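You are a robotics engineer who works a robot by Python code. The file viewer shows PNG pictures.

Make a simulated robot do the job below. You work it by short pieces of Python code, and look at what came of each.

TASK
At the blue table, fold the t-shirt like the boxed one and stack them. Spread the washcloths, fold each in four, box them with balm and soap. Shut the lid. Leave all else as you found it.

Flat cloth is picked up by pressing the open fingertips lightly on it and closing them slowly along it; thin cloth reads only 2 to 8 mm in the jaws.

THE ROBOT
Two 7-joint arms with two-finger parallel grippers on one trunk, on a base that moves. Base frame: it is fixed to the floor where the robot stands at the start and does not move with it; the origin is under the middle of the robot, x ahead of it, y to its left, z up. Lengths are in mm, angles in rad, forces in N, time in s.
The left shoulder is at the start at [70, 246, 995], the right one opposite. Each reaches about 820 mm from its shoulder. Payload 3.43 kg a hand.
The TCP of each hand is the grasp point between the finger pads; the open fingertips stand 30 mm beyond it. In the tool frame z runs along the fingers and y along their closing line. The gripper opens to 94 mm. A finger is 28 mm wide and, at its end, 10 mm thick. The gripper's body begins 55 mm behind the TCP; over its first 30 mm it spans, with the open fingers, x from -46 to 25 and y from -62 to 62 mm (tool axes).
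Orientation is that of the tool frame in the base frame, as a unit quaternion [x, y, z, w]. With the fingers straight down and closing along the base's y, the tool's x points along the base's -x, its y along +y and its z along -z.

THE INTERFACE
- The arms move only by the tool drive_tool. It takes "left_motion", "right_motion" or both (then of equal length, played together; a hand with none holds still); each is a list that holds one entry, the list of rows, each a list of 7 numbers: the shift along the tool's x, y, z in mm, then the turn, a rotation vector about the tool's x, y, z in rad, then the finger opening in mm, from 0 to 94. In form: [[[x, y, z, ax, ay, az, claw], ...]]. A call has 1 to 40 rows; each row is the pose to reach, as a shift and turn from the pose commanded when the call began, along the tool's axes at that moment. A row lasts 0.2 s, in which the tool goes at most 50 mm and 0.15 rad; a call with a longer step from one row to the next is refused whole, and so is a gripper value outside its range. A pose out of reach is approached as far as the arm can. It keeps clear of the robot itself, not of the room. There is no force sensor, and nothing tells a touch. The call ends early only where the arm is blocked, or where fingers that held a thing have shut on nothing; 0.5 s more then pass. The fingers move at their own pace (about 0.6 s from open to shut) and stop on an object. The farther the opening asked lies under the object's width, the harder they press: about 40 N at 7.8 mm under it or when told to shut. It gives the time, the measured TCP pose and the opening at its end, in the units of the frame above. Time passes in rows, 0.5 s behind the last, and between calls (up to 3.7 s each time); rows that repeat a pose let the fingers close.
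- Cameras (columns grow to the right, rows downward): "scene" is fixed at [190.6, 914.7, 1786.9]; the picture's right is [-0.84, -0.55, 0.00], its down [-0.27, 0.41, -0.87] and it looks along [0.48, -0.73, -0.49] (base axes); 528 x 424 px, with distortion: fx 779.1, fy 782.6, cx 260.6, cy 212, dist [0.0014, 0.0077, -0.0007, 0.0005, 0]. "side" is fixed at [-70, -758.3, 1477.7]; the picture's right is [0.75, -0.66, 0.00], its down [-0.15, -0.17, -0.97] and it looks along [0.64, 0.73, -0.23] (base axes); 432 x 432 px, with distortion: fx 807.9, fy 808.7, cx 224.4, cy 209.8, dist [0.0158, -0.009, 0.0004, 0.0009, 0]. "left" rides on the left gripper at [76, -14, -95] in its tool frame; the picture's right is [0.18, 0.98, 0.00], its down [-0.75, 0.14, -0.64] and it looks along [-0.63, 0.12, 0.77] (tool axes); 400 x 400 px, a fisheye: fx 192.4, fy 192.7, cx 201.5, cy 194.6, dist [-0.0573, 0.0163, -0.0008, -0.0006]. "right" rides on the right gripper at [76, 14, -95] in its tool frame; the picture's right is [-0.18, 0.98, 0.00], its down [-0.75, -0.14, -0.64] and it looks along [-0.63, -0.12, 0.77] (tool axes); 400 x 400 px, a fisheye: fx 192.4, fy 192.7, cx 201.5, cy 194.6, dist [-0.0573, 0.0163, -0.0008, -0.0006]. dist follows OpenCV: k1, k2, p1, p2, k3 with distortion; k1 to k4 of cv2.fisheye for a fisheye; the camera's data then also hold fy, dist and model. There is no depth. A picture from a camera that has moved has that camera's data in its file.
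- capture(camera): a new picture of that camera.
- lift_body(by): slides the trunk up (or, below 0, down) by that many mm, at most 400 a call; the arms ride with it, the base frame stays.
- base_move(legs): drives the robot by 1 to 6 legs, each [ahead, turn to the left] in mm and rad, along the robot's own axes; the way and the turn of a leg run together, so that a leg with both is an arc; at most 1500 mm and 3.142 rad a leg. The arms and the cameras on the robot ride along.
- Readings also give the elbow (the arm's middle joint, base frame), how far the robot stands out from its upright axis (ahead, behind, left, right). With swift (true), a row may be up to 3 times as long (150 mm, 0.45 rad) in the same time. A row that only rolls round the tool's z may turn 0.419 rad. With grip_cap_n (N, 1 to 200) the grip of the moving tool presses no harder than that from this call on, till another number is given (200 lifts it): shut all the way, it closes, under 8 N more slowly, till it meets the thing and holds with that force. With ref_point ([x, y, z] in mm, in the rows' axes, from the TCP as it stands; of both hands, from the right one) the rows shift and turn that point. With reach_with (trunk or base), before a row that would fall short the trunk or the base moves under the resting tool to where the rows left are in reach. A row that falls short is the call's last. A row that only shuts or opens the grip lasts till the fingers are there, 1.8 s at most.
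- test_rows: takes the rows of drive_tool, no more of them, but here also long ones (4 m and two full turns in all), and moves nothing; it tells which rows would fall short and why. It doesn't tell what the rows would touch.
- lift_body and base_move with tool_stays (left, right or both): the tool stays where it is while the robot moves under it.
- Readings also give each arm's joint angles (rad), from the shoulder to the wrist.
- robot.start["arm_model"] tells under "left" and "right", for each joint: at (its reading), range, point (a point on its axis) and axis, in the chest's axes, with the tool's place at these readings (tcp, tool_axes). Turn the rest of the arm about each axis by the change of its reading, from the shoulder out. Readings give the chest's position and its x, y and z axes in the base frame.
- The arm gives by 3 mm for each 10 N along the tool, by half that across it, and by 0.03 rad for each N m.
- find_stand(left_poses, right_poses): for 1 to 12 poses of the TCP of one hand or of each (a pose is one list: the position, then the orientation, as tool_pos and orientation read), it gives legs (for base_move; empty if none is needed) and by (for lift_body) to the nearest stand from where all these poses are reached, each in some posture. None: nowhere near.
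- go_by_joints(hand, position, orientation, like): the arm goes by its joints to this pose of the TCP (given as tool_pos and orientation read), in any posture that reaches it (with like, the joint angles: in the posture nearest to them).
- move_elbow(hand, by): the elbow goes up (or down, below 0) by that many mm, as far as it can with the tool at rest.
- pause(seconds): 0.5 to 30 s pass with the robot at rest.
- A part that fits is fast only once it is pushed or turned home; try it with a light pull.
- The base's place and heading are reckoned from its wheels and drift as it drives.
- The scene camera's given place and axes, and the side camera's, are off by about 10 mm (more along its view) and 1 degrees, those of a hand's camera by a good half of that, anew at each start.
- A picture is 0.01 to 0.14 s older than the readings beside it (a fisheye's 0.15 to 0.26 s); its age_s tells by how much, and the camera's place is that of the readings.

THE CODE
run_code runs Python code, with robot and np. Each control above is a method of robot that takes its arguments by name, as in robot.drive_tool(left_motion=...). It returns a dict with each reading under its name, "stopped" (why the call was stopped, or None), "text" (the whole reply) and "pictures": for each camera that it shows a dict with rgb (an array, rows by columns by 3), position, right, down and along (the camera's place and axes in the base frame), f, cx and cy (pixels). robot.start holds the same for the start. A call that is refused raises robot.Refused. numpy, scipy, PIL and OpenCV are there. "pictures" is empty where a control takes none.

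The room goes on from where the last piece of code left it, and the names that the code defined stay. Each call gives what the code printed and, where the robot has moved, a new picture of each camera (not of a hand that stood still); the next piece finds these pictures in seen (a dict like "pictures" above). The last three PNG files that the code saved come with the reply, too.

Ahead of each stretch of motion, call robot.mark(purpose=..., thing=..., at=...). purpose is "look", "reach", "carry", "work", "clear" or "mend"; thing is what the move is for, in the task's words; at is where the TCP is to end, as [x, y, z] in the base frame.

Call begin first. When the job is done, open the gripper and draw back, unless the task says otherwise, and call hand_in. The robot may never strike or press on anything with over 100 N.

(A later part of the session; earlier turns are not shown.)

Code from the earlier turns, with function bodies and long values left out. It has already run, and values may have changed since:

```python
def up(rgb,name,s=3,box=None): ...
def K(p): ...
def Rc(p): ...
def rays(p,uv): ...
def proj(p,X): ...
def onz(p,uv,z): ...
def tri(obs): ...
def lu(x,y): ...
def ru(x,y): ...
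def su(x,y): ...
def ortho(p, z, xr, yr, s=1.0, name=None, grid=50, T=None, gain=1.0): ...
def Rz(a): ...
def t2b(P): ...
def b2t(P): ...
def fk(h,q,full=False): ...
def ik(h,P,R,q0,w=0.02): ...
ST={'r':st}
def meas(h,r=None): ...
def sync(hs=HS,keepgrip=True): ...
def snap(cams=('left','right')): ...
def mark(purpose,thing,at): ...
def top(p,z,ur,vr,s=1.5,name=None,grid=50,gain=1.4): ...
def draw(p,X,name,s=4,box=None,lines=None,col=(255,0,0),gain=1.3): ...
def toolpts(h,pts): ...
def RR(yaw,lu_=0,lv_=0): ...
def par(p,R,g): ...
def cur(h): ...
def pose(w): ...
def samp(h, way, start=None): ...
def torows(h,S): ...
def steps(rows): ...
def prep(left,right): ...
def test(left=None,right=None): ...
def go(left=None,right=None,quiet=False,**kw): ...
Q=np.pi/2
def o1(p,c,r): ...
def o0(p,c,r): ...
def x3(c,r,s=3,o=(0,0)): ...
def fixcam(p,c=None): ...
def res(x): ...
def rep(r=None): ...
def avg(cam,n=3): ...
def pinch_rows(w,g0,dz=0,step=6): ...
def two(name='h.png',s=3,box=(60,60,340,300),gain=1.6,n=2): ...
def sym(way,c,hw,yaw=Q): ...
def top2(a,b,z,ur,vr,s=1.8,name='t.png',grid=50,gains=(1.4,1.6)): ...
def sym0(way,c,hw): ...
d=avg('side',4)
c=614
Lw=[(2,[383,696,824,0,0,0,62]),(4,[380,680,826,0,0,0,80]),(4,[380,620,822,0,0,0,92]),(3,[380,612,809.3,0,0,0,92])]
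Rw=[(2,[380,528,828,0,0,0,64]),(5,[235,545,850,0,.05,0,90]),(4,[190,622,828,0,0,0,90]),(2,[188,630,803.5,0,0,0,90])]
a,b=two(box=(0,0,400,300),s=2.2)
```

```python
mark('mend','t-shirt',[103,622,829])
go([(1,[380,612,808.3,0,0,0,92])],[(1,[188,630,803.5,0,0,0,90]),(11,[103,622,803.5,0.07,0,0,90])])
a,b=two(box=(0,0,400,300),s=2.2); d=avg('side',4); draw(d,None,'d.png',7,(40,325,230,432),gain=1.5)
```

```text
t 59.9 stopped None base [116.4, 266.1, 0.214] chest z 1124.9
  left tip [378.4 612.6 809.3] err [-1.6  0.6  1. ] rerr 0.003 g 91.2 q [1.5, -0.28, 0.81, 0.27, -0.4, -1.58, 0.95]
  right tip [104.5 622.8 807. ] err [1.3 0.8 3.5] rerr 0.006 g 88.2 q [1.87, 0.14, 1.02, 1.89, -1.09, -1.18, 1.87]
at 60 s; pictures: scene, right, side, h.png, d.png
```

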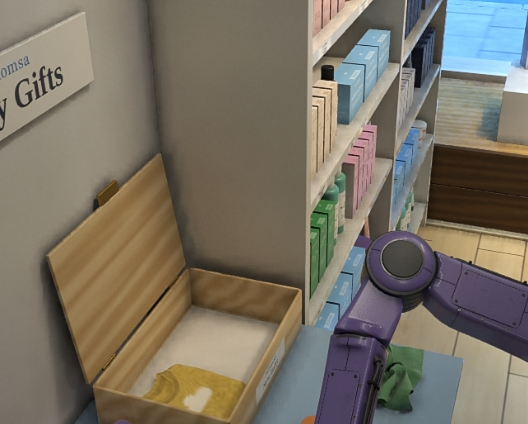

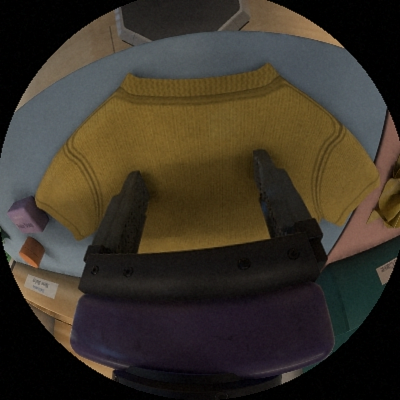

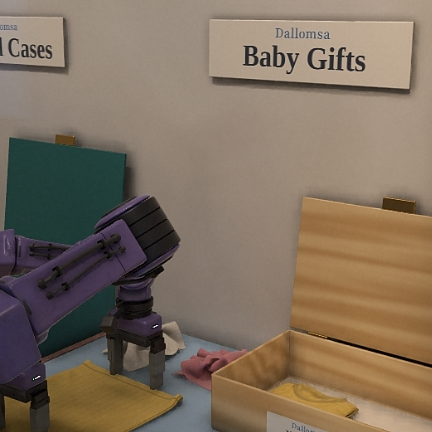

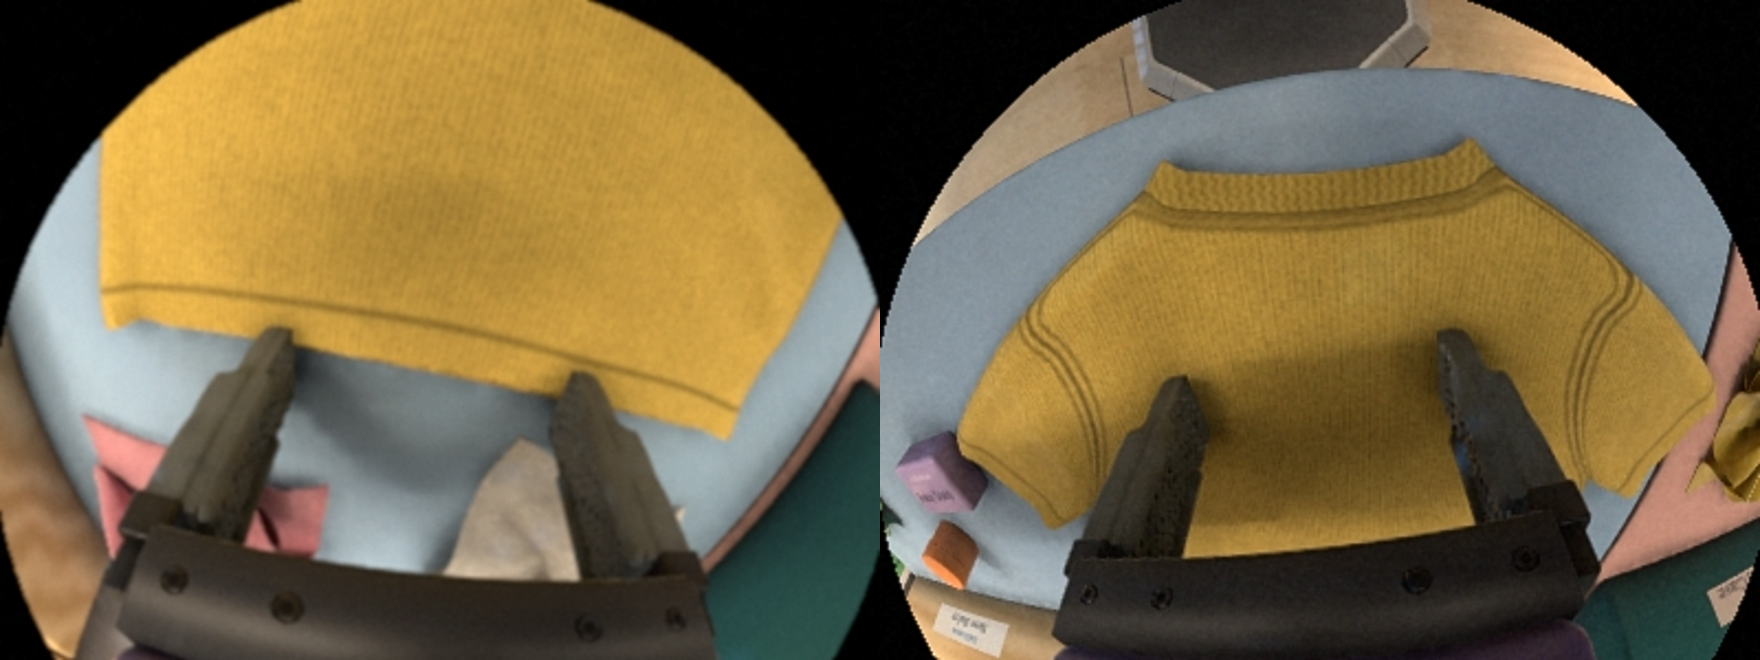

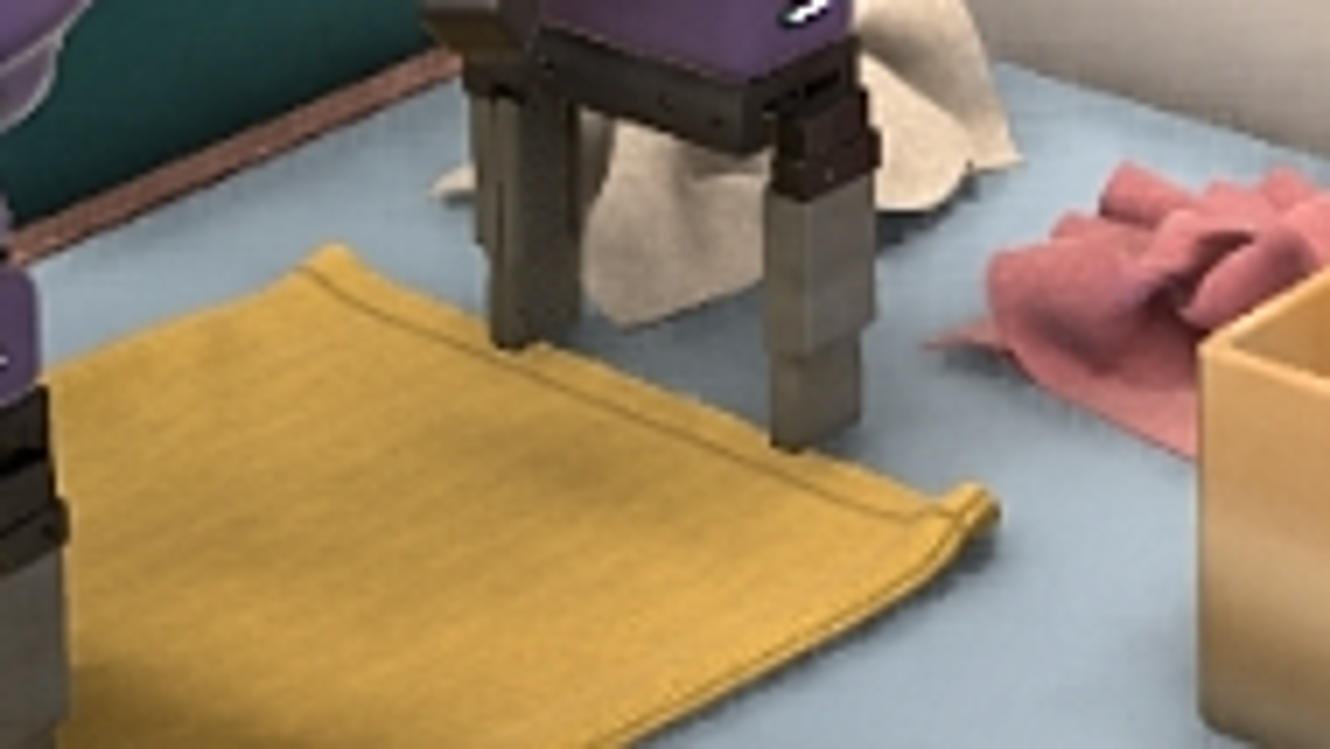

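```python
top2(a,b,807,(-10,440),(370,870),1.85)
```

```text
at 60 s; pictures: t.png
```

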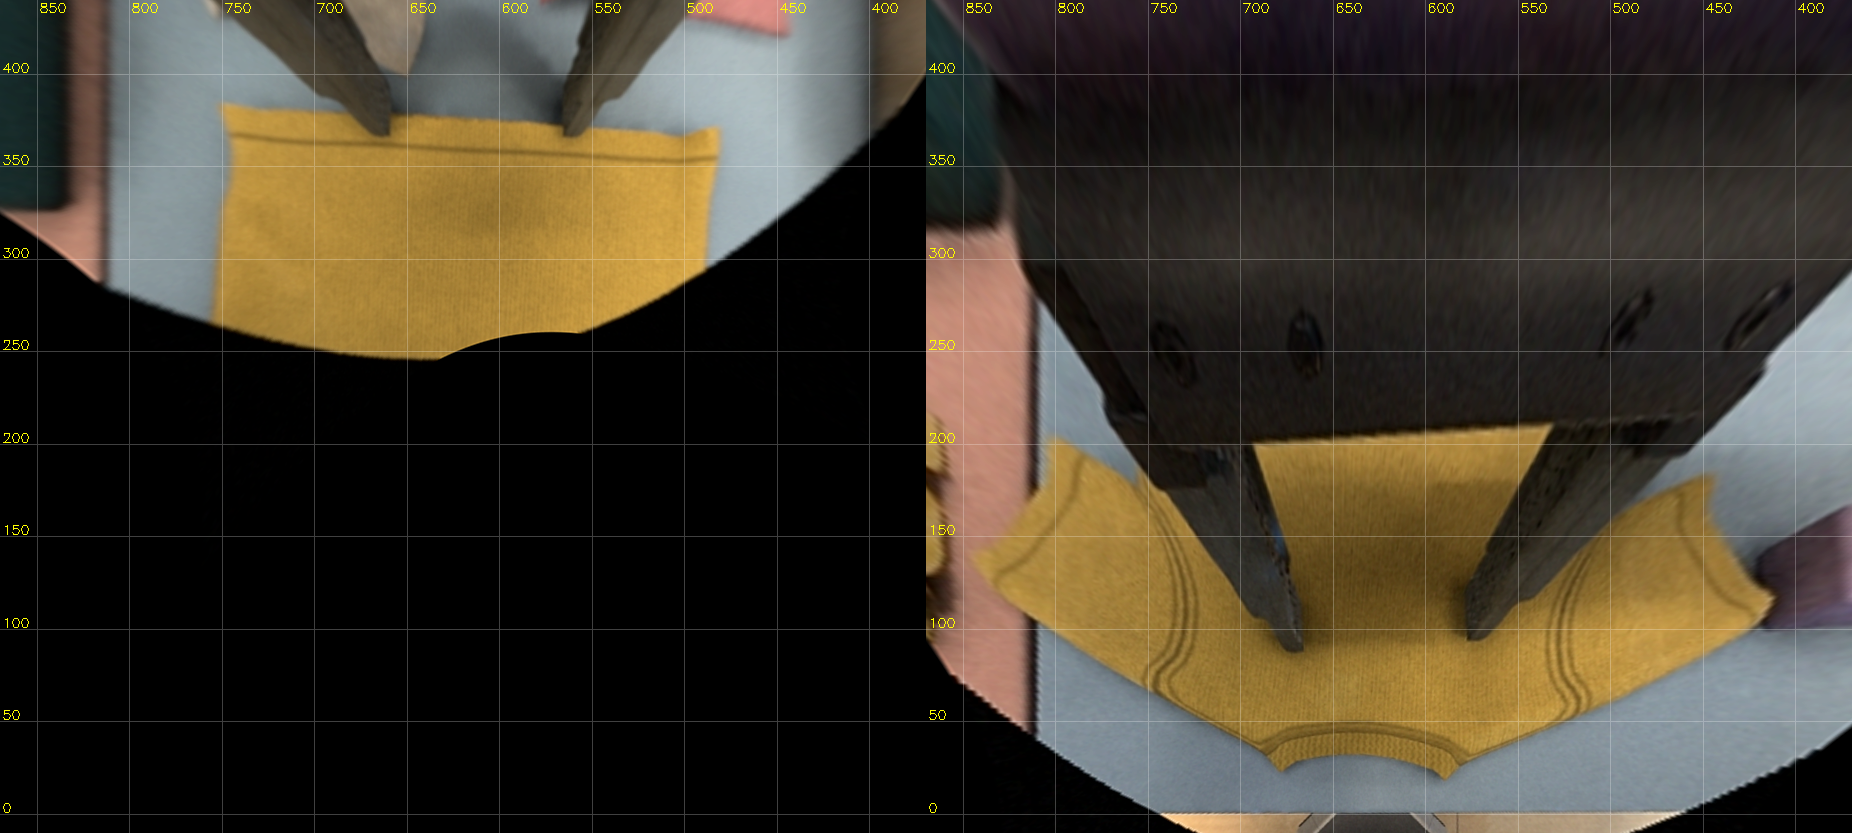

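```python
SH={'o':np.array([21,633.5]),'a':-0.048}
def s2t(s,t,F=None):
    F=F or SH; c,n=np.cos(F['a']),np.sin(F['a']); return F['o']+np.array([c*s-n*t,n*s+c*t])
def t2s(u,v,F=None):
    F=F or SH; c,n=np.cos(F['a']),np.sin(F['a']); d=np.array([u,v])-F['o']; return np.array([c*d[0]+n*d[1],-n*d[0]+c*d[1]])
for q in [(137,844),(203,802),(115,412),(184,443),(383,748),(368,485)]: print(t2s(*q))
mark('reach','t-shirt',[160,452,900])
go([(2,[376,612,835,0,0,0,80]),(4,[355,600,885,-.05,0,0,30])],[(2,[103,620,835,0.07,0,0,80]),(6,[140,475,890,0.3,0,0,30])])
r=robot.base_move(legs=[[0,-0.6]],tool_stays='both'); ST['r']=r; rep(); sync()
```

```text
[105.8 215.8]
[173.7 177. ]
[ 104.5 -216.7]
[ 172.  -182.5]
[356.1 131.7]
[ 353.7 -131.7]
t 61.8 stopped None base [116.4, 266.1, 0.214] chest z 1125.2
  left tip [354.4 600.1 885.4] err [-0.7  0.   0.4] rerr 0.004 g 30.1 q [1.82, -0.12, 0.84, 0.77, -0.38, -1.52, 1.07]
  right tip [139.5 475.1 890.3] err [-0.5 -0.1  0.3] rerr 0.009 g 29.8 q [2.06, 0.71, 1.01, 2.13, -0.96, -1.41, 1.38]
t 68.0 stopped None base [115.3, 262.1, -0.398] chest z 1124.3
  left tip [355.2 590.1 885.6] err [  0.2 -10.    0.6] rerr 0.014 g 30.1 q [2.4, 0.81, 0.37, 1.72, -0.7, -1.22, 1.31]
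  right tip [137.6 468.2 890.9] err [-2.4 -6.7  0.9] rerr 0.017 g 29.8 q [1.83, -0.09, 1.28, 1.48, -0.82, -1.54, 1.04]
at 68 s; pictures: scene, right, left, side
```

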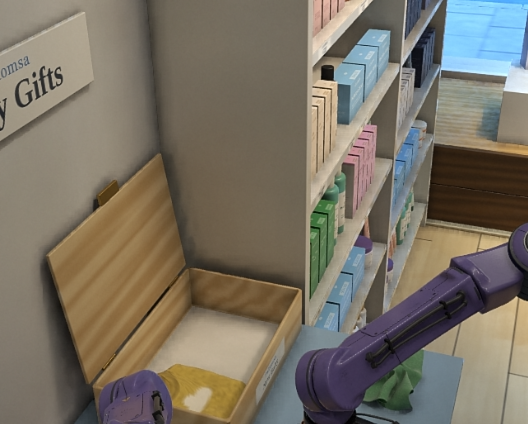

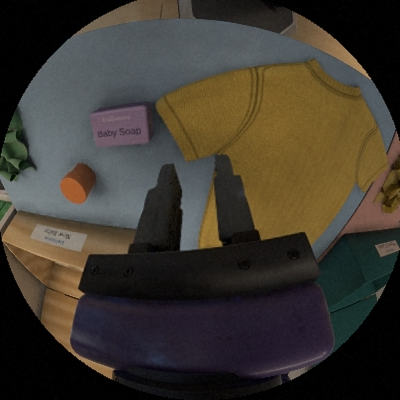

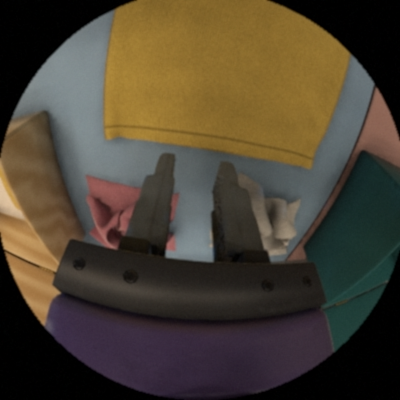

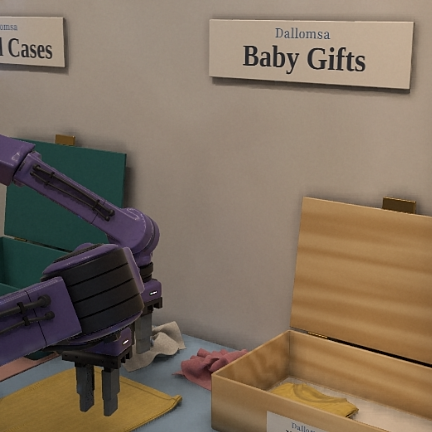

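```python
a,b=avg('left',4),avg('right',4)
top(a,806,(220,440),(440,790),3.6,'l.png',25); top(b,806,(-10,260),(330,720),3.4,'r.png',25,1.7);
```

```text
at 68 s; pictures: l.png, r.png
```

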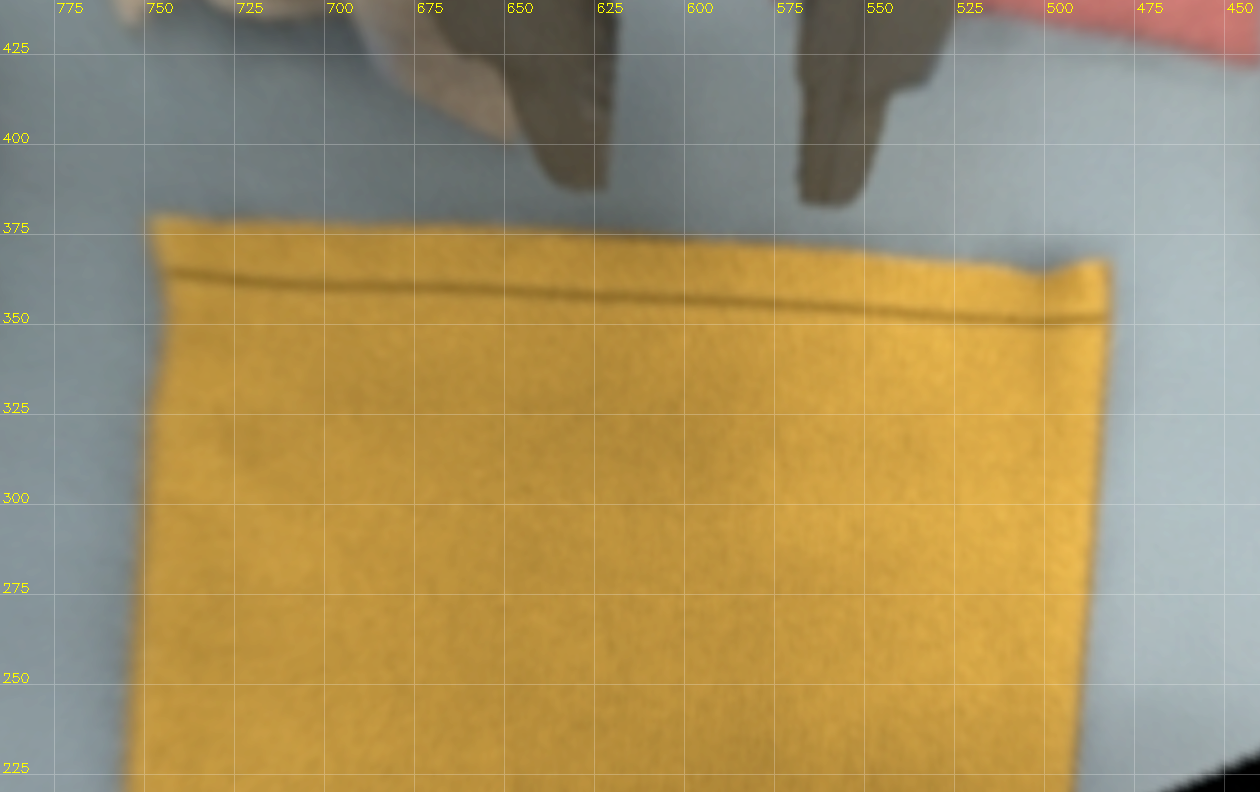

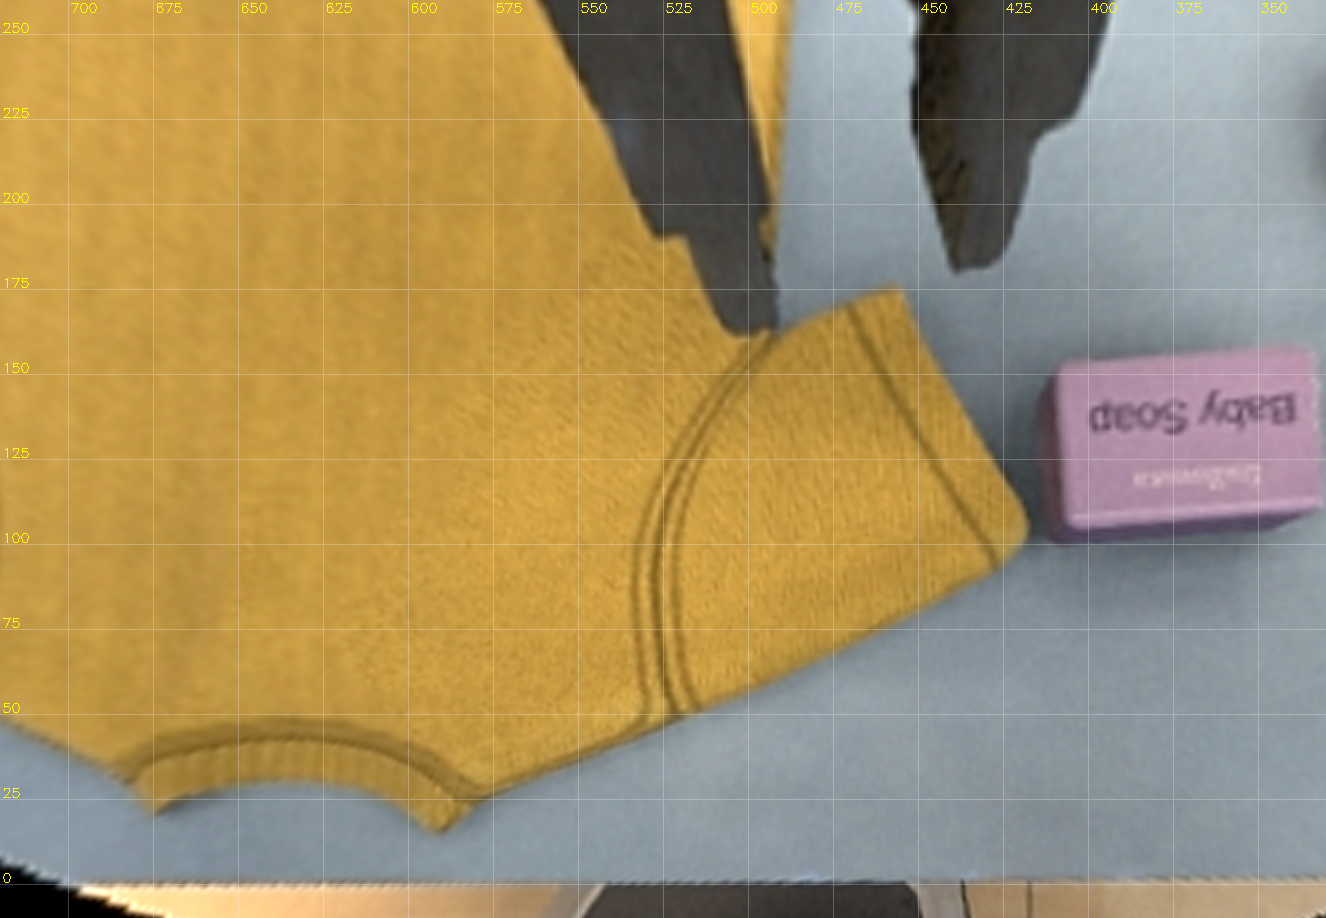

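```python
def U(a): return np.array([np.cos(a),np.sin(a)])
def pinch_way(edge,nin,yaw,w=30,tail=4,z=805,n0=5,hz=828):
    # edge: point on the cloth edge, nin: inward unit normal; inner finger stays where it lands
    edge=np.array(edge,float); nin=np.array(nin,float); nin/=np.linalg.norm(nin)
    c0=edge+nin*(tail+w/2); c1=edge+nin*(tail+w-2)
    down=[(n0,[*c0,hz,yaw,0,0,w]),(3,[*c0,z,yaw,0,0,w])]
    close=np.array([[*(c0+(c1-c0)*min(k/5,1)),z+.02*k,yaw,0,0,max(w*(1-k/5),0)] for k in range(1,8)])
    return down,close,edge+nin*(tail+w)
Ld,Lc,Lx=pinch_way([343,482.5],U(Q-.05),-.05); Rd,Rc_,Rx=pinch_way([145.2,440.4],U(Q+.5),.5)
def fold_way(x,tf,yaw0,yaw1,zend,n=14,lean=.3,hmax=None,F=None,ds=0,z0=808):
    F=F or SH; s,t=t2s(*x,F); r=tf-t; h=hmax or abs(r)*.8; out=[]
    for k in range(1,n+1):
        f=k/n; f=f*f*(3-2*f)*.6+.4*f; a=np.pi*f
        P=s2t(s+ds*f,tf-r*np.cos(a),F); l=-np.sign(r)*lean*f*U(F['a']+Q)
        out.append([*P,z0+(zend-z0)*f+h*np.sin(a),yaw0+(yaw1-yaw0)*f,*l,0])
    return np.array(out)
Lf=fold_way(Lx,-74,-.05,-.05,819,hmax=22); Rf=fold_way(Rx,-74,.5,-.596,820,hmax=62,ds=2)
print(Lf[-1],Rf[-1])
test(np.vstack([samp('left',Ld),Lc,Lf]),np.vstack([samp('right',Rd),Rc_,Rf]))
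```

```text
[347.3 571.1 819.   -0.1  -0.   -0.3   0. ] [138.9 637.7 820.   -0.6  -0.   -0.3   0. ]
left 29 rows, max step 30.3 mm 0.028 rad
right 29 rows, max step 25.0 mm 0.105 rad
right hand would fall short: row 22, 23, 24, 25, 26, 27, 28, 29 (row 22: the arm would meet the robot's body; short by 12.0 mm and 0.052 rad; no clear posture reaches the last pose from here; it does with the tool turned by [0.489, -0.175, 0.087] rad about the base axes; with reach_with the robot looks for a place from which the rows are in reach)
at 68 s; pictures: scene, side
```

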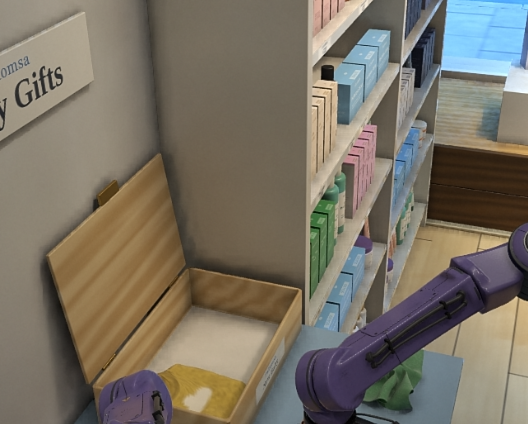

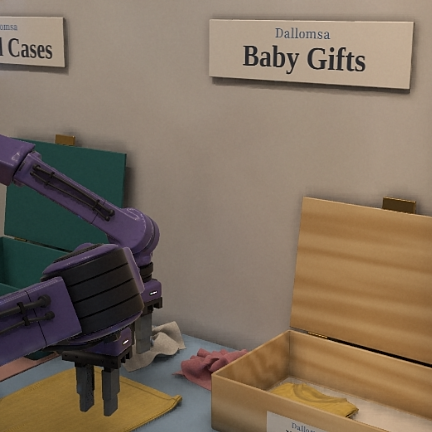

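```python
print(b2t(ST['r']['left_elbow']),b2t(ST['r']['right_elbow']))
def variant(leanL,leanR,luR,luL=0,hR=62):
    Lf=fold_way(Lx,-74,-.05,-.05,819,hmax=22,lean=leanL); Rf=fold_way(Rx,-74,.5,-.596,820,hmax=hR,ds=2,lean=leanR)
    k=np.minimum(np.arange(1,15)/6,1); Rf[:,4]+=luR*k; Lf[:,4]+=luL*k
    print('---',leanL,leanR,luR,luL); test(np.vstack([samp('left',Ld),Lc,Lf]),np.vstack([samp('right',Rd),Rc_,Rf])); return Lf,Rf
for v in [(0,0,0),(.3,0,0),(.3,0,.2),(.3,.3,.25),(.3,0,0,-.2),(.3,-.1,.2,-.2)]: variant(*v)
print('right alone'); test(None,np.vstack([samp('right',Rd),Rc_,Rf]))
```

```text
[ 183.3  831.5 1258. ] [ -93.   238.8 1191. ]
--- 0 0 0 0
left 29 rows, max step 30.3 mm 0.004 rad
right 29 rows, max step 24.3 mm 0.101 rad
right hand would fall short: row 25, 26, 27, 28, 29 (row 25: joint 2 at its end (1 is at the shoulder); short by 21.0 mm and 0.105 rad; no clear posture reaches the last pose from here; it does with the tool turned by [0.244, -0.105, 0.0] rad about the base axes; with reach_with the robot looks for a place from which the rows are in reach)
--- 0.3 0 0 0
left 29 rows, max step 30.3 mm 0.028 rad
right 29 rows, max step 24.3 mm 0.101 rad
right hand would fall short: row 25, 26, 27, 28, 29 (row 25: joint 2 at its end (1 is at the shoulder); short by 21.0 mm and 0.105 rad; no clear posture reaches the last pose from here; it does with the tool turned by [0.244, -0.105, 0.0] rad about the base axes; with reach_with the robot looks for a place from which the rows are in reach)
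--- 0.3 0 0.2 0
left 29 rows, max step 30.3 mm 0.028 rad
right 29 rows, max step 24.3 mm 0.104 rad
right hand would fall short: row 26, 27, 28, 29 (row 26: joint 2 at its end (1 is at the shoulder); short by 8.0 mm and 0.035 rad; no clear posture reaches the last pose from here; it does with the tool turned by [0.227, 0.105, 0.052] rad about the base axes; with reach_with the robot looks for a place from which the rows are in reach)
--- 0.3 0.3 0.25 0
left 29 rows, max step 30.3 mm 0.028 rad
right 29 rows, max step 25.0 mm 0.109 rad
right hand would fall short: row 24, 25, 26, 27, 28, 29 (row 24: the arm would meet the robot's body; short by 13.0 mm and 0.052 rad; no clear posture reaches the last pose from here; it does with the tool turned by [0.471, 0.209, 0.087] rad about the base axes; with reach_with the robot looks for a place from which the rows are in reach)
--- 0.3 0 0 -0.2
left 29 rows, max step 30.3 mm 0.044 rad
right 29 rows, max step 24.3 mm 0.101 rad
right hand would fall short: row 25, 26, 27, 28, 29 (row 25: joint 2 at its end (1 is at the shoulder); short by 21.0 mm and 0.105 rad; no clear posture reaches the last pose from here; it does with the tool turned by [0.244, -0.105, 0.0] rad about the base axes; with reach_with the robot looks for a place from which the rows are in reach)
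--- 0.3 -0.1 0.2 -0.2
left 29 rows, max step 30.3 mm 0.044 rad
right 29 rows, max step 24.1 mm 0.105 rad
every row is in reach
right alone
right 29 rows, max step 25.0 mm 0.105 rad
right hand would fall short: row 22, 23, 24, 25, 26, 27, 28, 29 (row 22: the arm would meet the robot's body; short by 12.0 mm and 0.052 rad; no clear posture reaches the last pose from here; it does with the tool turned by [0.489, -0.175, 0.087] rad about the base axes; with reach_with the robot looks for a place from which the rows are in reach)
at 68 s; pictures: scene, side
```

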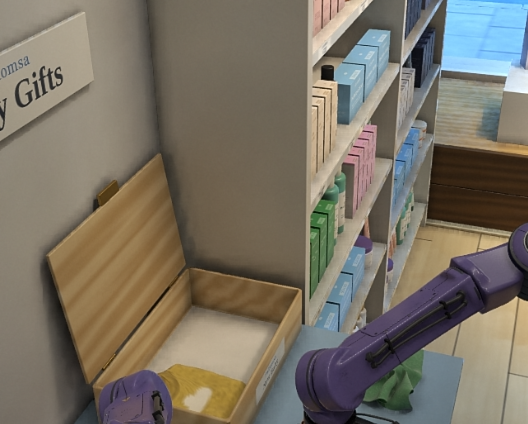

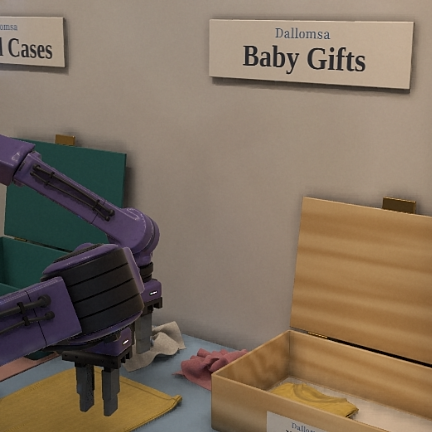

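```python
r=robot.base_move(legs=[[0,0.26]],tool_stays='both'); ST['r']=r; rep(); sync()
for v in [(.3,.3,0),(.3,.15,0),(.3,.3,.15)]: variant(*v)
a,b=avg('left',3),avg('right',3)
top(a,806,(220,440),(440,790),3.6,'l.png',25); top(b,812,(-10,260),(330,720),3.4,'r.png',25,1.7);
```

```text
t 71.4 stopped None base [117.0, 265.7, -0.14] chest z 1124.5
  left tip [355.  591.8 885.4] err [-0.1  1.8 -0.2] rerr 0.003 g 30.1 q [2.11, 0.43, 0.64, 1.4, -0.53, -1.27, 1.2]
  right tip [137.4 468.9 890.8] err [-0.3  0.7 -0.1] rerr 0.007 g 29.8 q [1.92, 0.25, 1.18, 1.78, -0.87, -1.45, 1.19]
--- 0.3 0.3 0 0
left 29 rows, max step 30.7 mm 0.028 rad
right 29 rows, max step 25.0 mm 0.105 rad
right hand would fall short: row 28, 29 (row 28: the arm would meet the robot's body; short by 13.0 mm and 0.07 rad; no clear posture reaches the last pose from here; it does with the tool turned by [0.244, 0.105, -0.017] rad about the base axes; with reach_with the robot looks for a place from which the rows are in reach)
--- 0.3 0.15 0 0
left 29 rows, max step 30.7 mm 0.028 rad
right 29 rows, max step 24.6 mm 0.102 rad
every row is in reach
--- 0.3 0.3 0.15 0
left 29 rows, max step 30.7 mm 0.028 rad
right 29 rows, max step 25.0 mm 0.104 rad
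every row is in reach
at 71 s; pictures: scene, side, l.png, r.png
```

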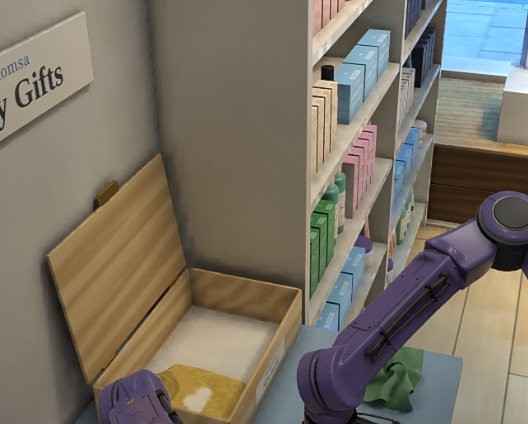

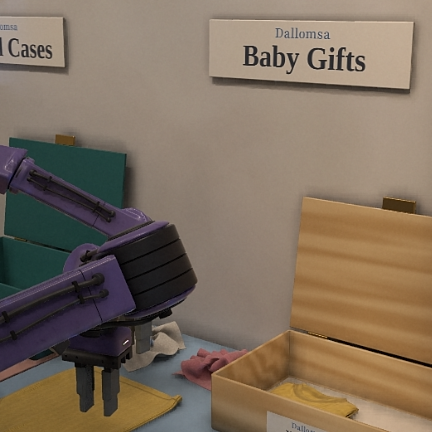

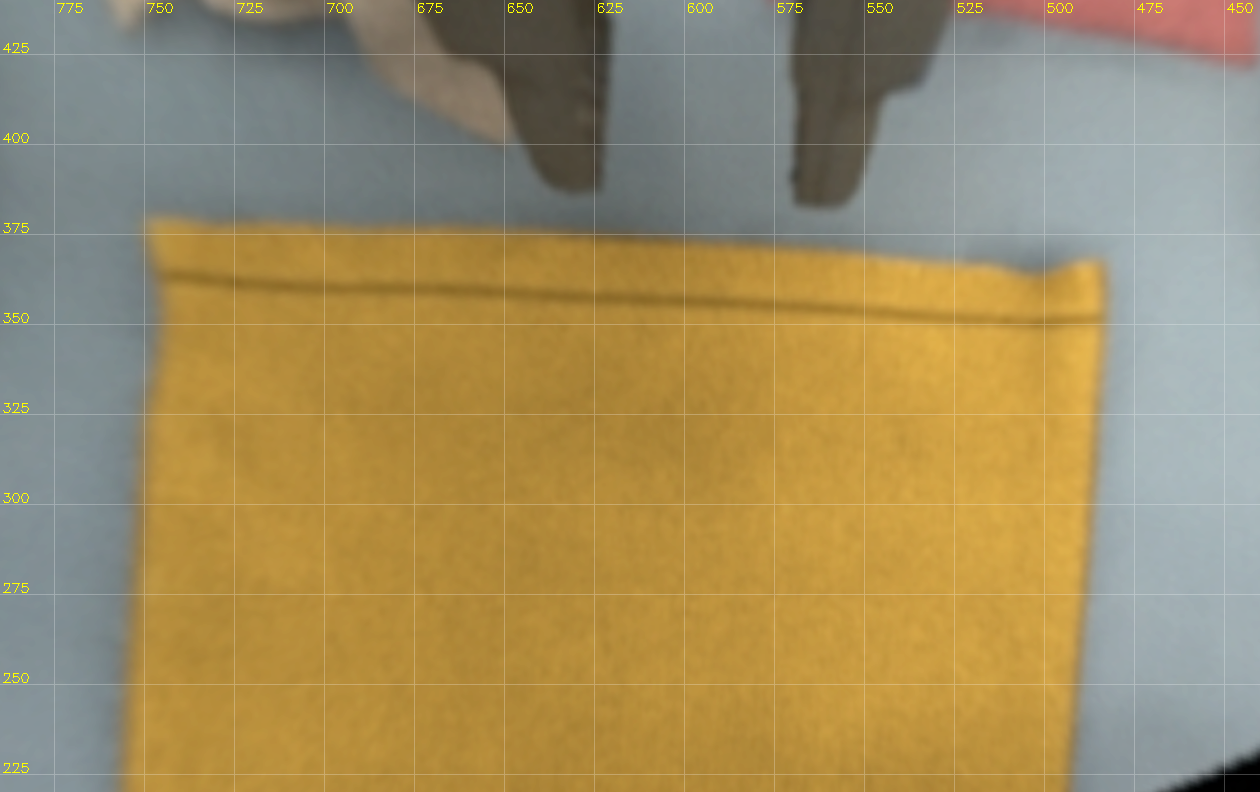

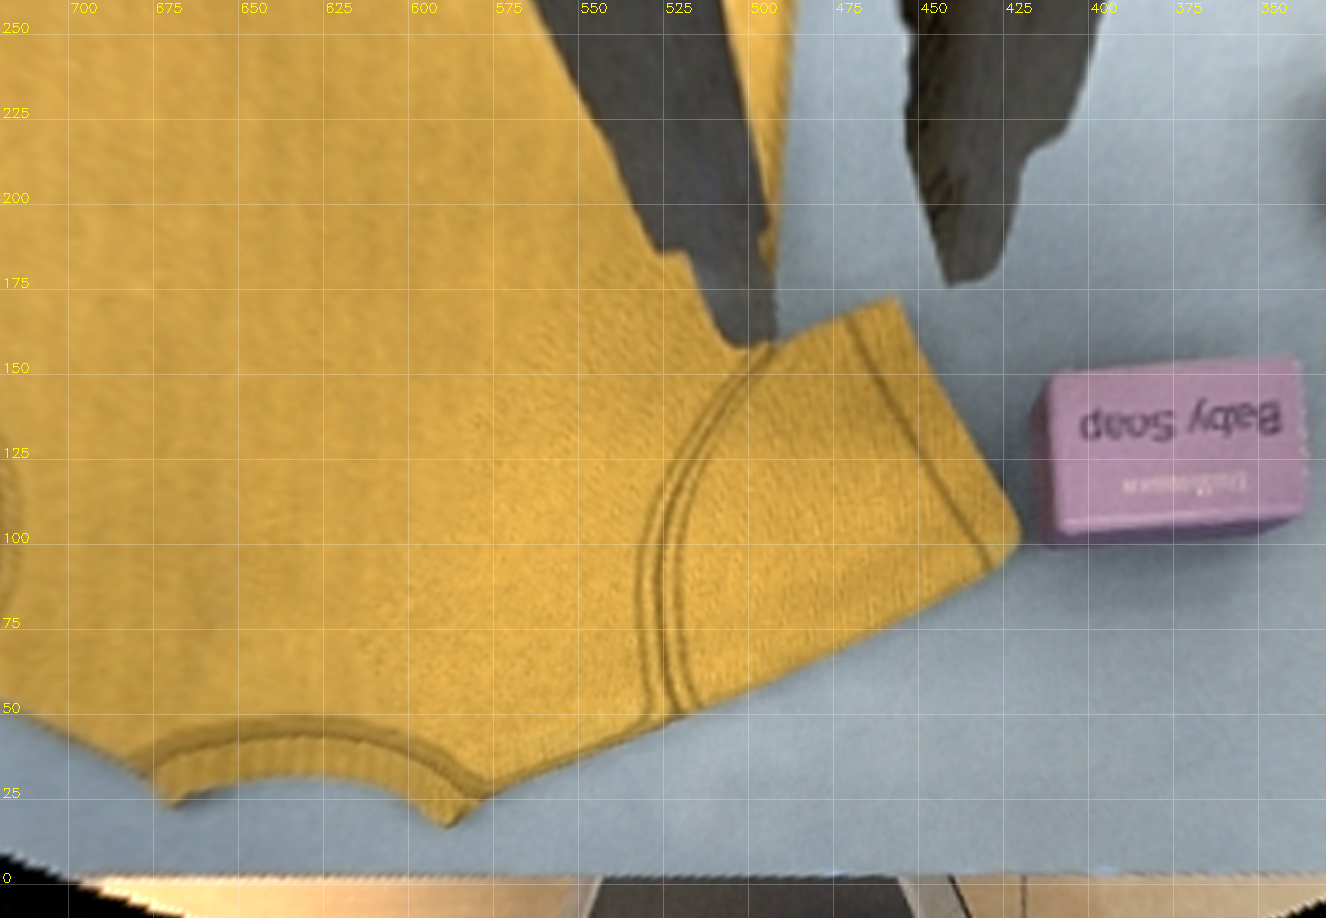

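```python
Ld,Lc,Lx=pinch_way([343,483.5],U(Q-.05),-.05); Rd,Rc_,Rx=pinch_way([145.7,441.3],U(Q+.5),.5)
mark('reach','t-shirt',[136,458,830])
go(np.vstack([samp('left',Ld),Lc]),np.vstack([samp('right',Rd),Rc_]))
a,b=two()
```

```text
t 74.8 stopped None base [117.0, 265.7, -0.14] chest z 1126.2
  left tip [344.5 514.7 807.2] err [-0.1 -0.7  2.1] rerr 0.005 g 3.8 q [1.87, 0.19, 0.66, 1.18, -0.54, -1.16, 1.24]
  right tip [130.6 469.  807.4] err [ 0.2 -0.3  2.3] rerr 0.005 g 3.4 q [1.73, 0.22, 1.12, 1.75, -1.1, -1.35, 1.0]
at 75 s; pictures: scene, right, left, side, h.png
```

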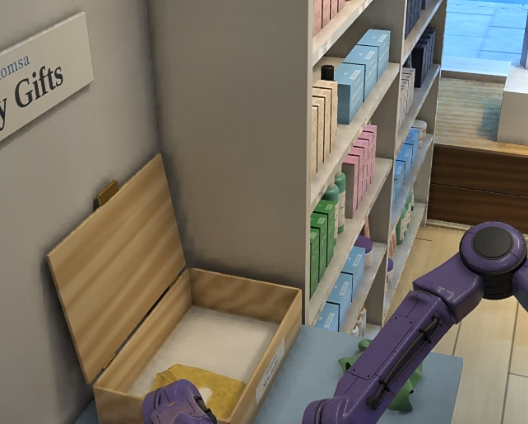

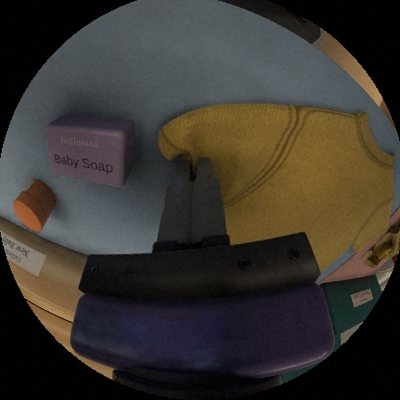

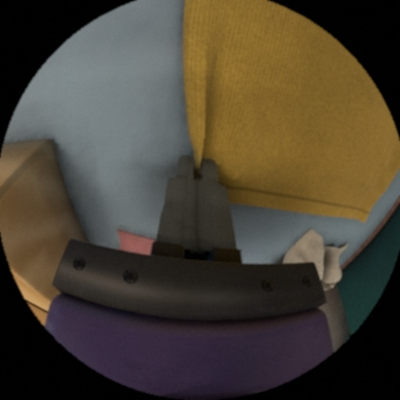

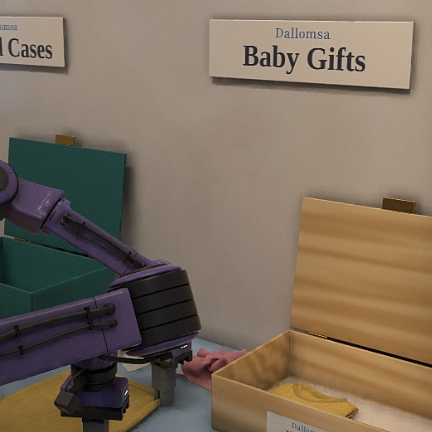

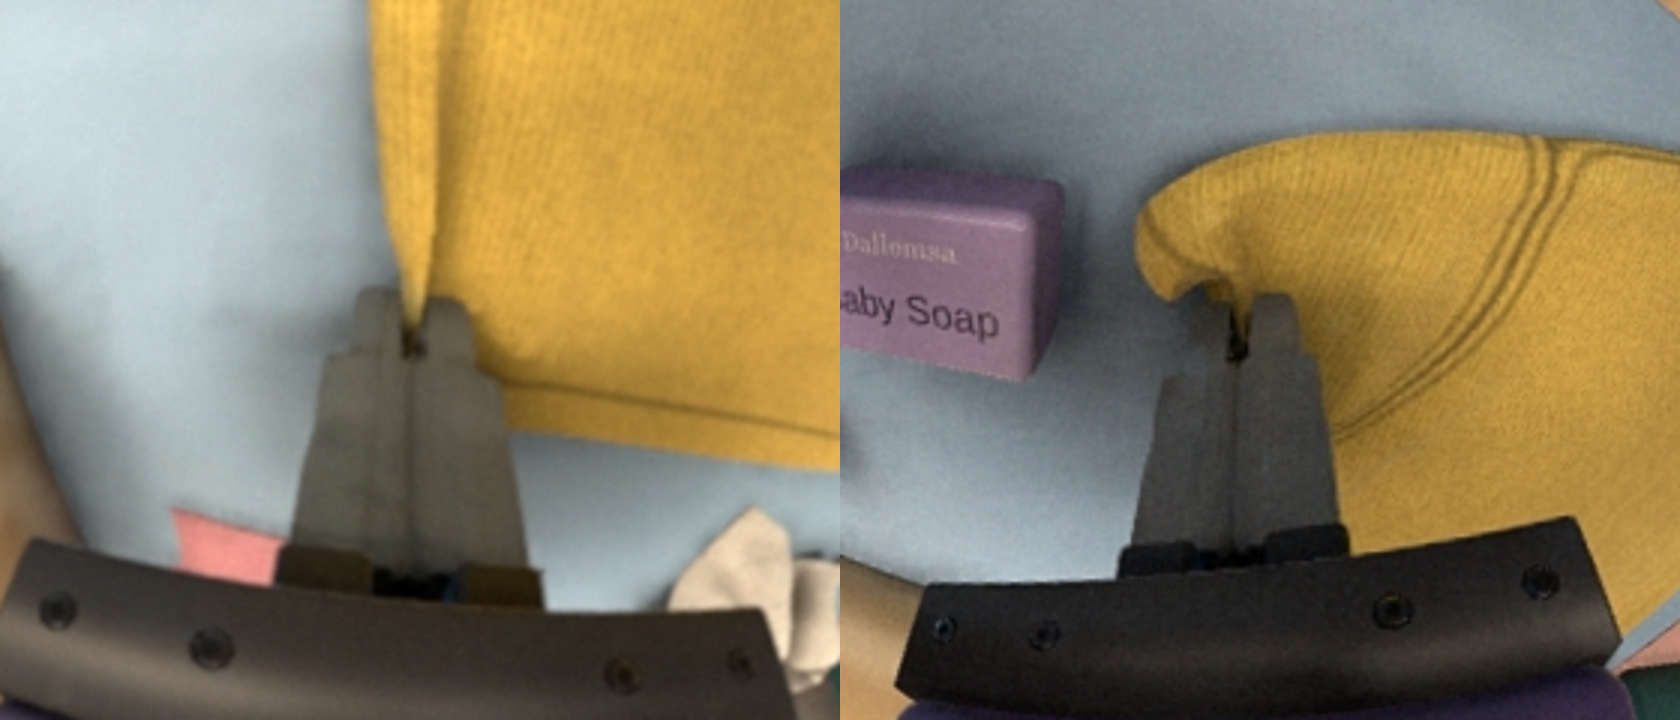

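```python
Lf=fold_way(Lx,-74,-.05,-.05,819,hmax=22,lean=.3); Rf=fold_way(Rx,-74,.5,-.596,821,hmax=62,ds=2,lean=.25)
Rf[:,4]+=.15*np.minimum(np.arange(1,15)/6,1)
mark('work','t-shirt',[137,643,845])
test(Lf,Rf); go(Lf,Rf)
a,b=two(box=(0,0,400,300),s=2.2); top2(a,b,811,(-10,440),(420,870),2)
```

```text
left 14 rows, max step 8.4 mm 0.028 rad
right 14 rows, max step 24.6 mm 0.103 rad
every row is in reach
t 78.6 stopped None base [117.0, 265.7, -0.14] chest z 1125.2
  left tip [347.3 570.5 819. ] err [0.1 0.4 0. ] rerr 0.003 g 3.8 q [1.94, 0.58, 0.71, 1.46, -0.62, -0.9, 0.98]
  right tip [139.8 636.8 821.4] err [0.5 0.1 0.4] rerr 0.004 g 3.3 q [1.61, -0.41, 1.25, 1.29, -1.08, -1.78, 2.51]
at 79 s; pictures: scene, right, left, side, h.png, t.png
```

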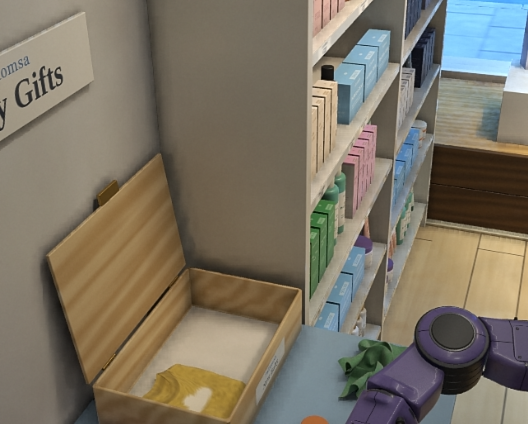

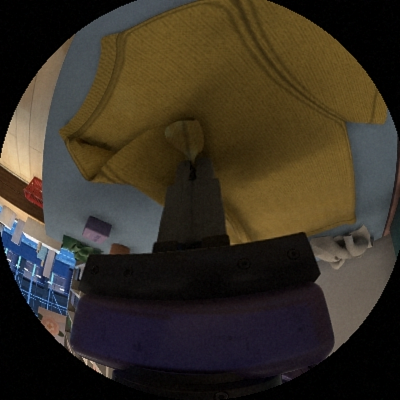

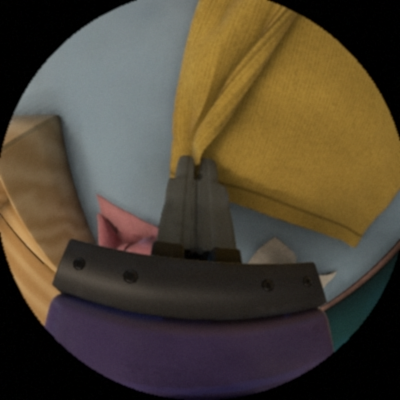

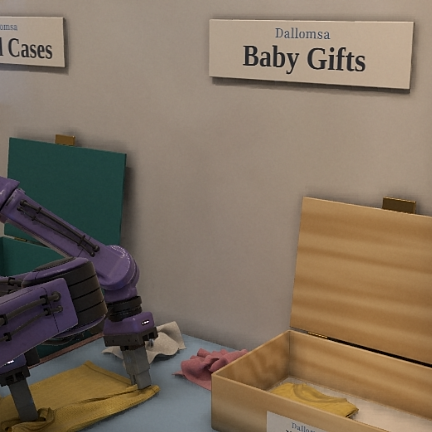

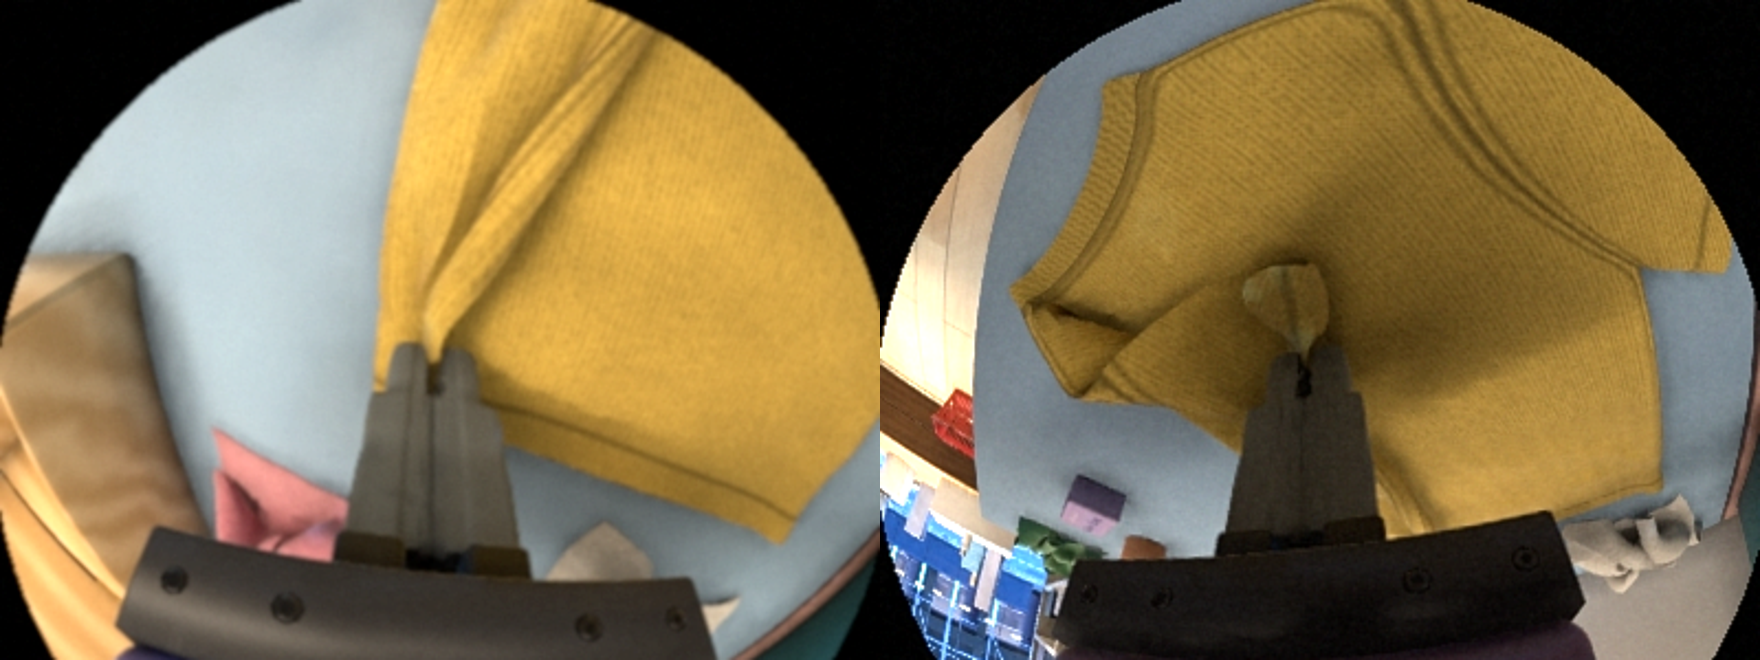

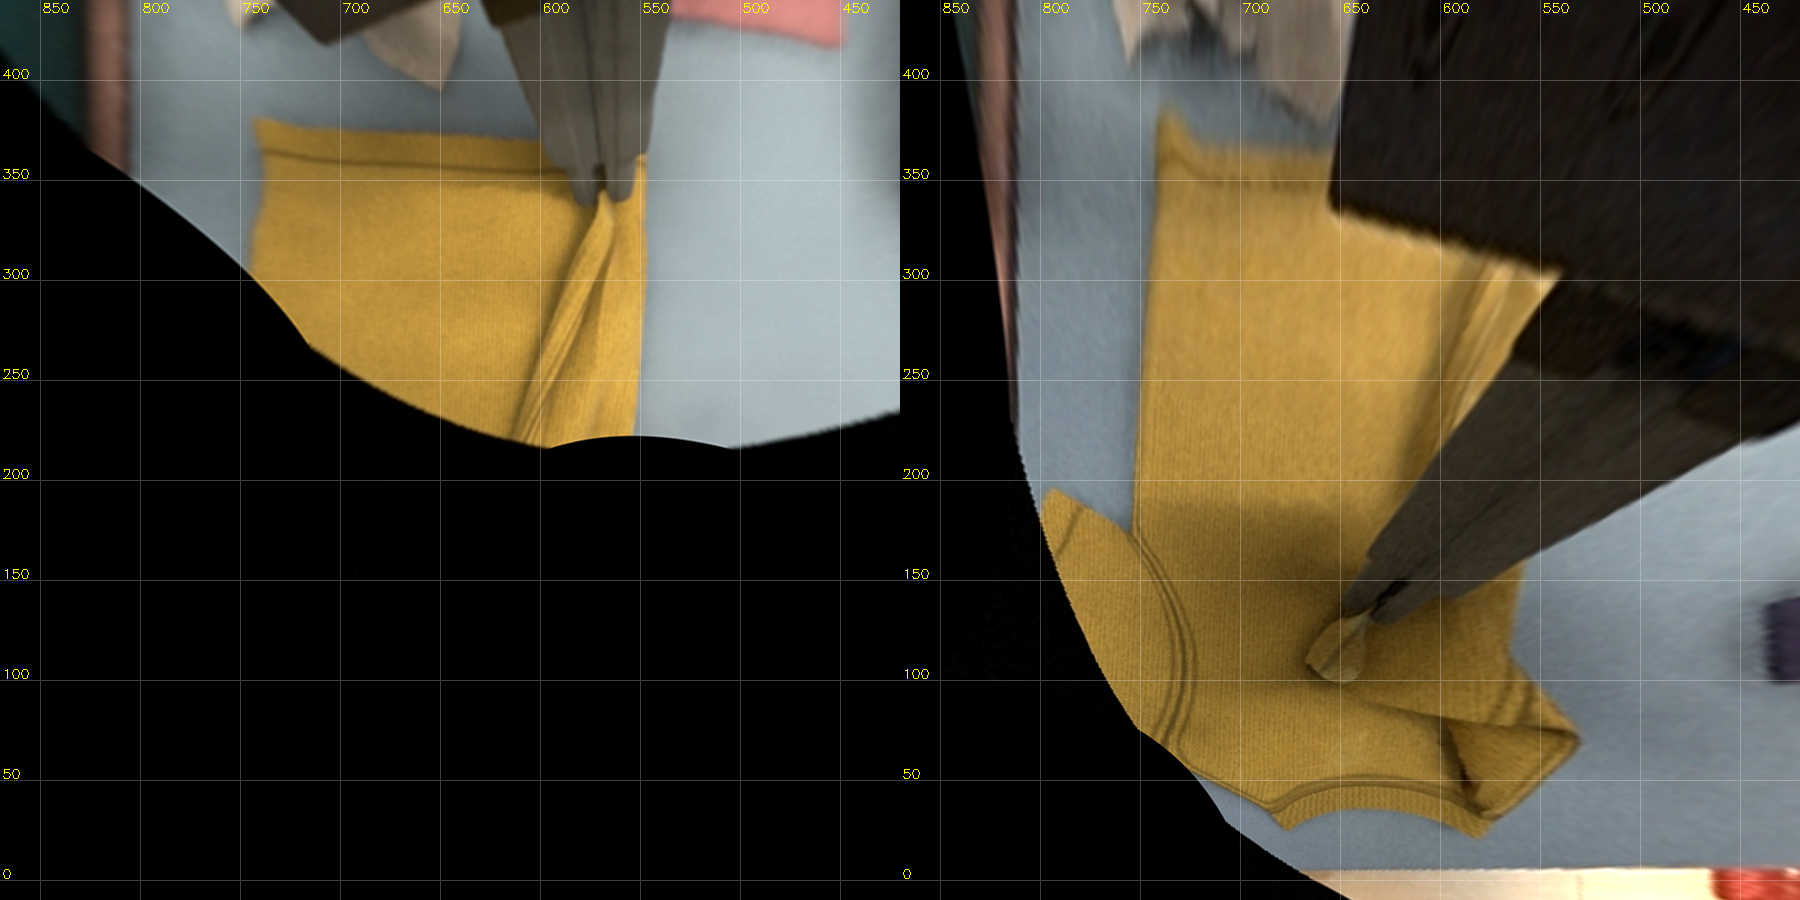

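```python
Lw=[(2,[347.5,578,817,-.05,0,-.15,20]),(6,[349,618,815.5,-.05,0,0,22]),(3,[348,628,850,-.05,0,0,28]),(4,[335,660,930,-.05,0,0,30])]
Rw=[(2,[143,642,818,-.596,.08,-.12,20]),(6,[168,678,816,-.596,0,0,22]),(3,[172,682,850,-.55,0,0,28]),(4,[150,600,930,-.1,0,0,30])]
Rw[3]=(6,Rw[3][1]); Lw[3]=(6,Lw[3][1])
mark('clear','t-shirt',[150,600,955])
test(Lw,Rw)
```

```text
left 17 rows, max step 19.2 mm 0.085 rad
right 17 rows, max step 27.0 mm 0.105 rad
right hand would fall short: row 8, 9, 10, 11 (row 8: the arm would meet the robot's body; short by 4.0 mm and 0.0 rad; another posture of the arm reaches the last pose; with reach_with the robot looks for a place from which the rows are in reach)
at 79 s; pictures: scene, side
```

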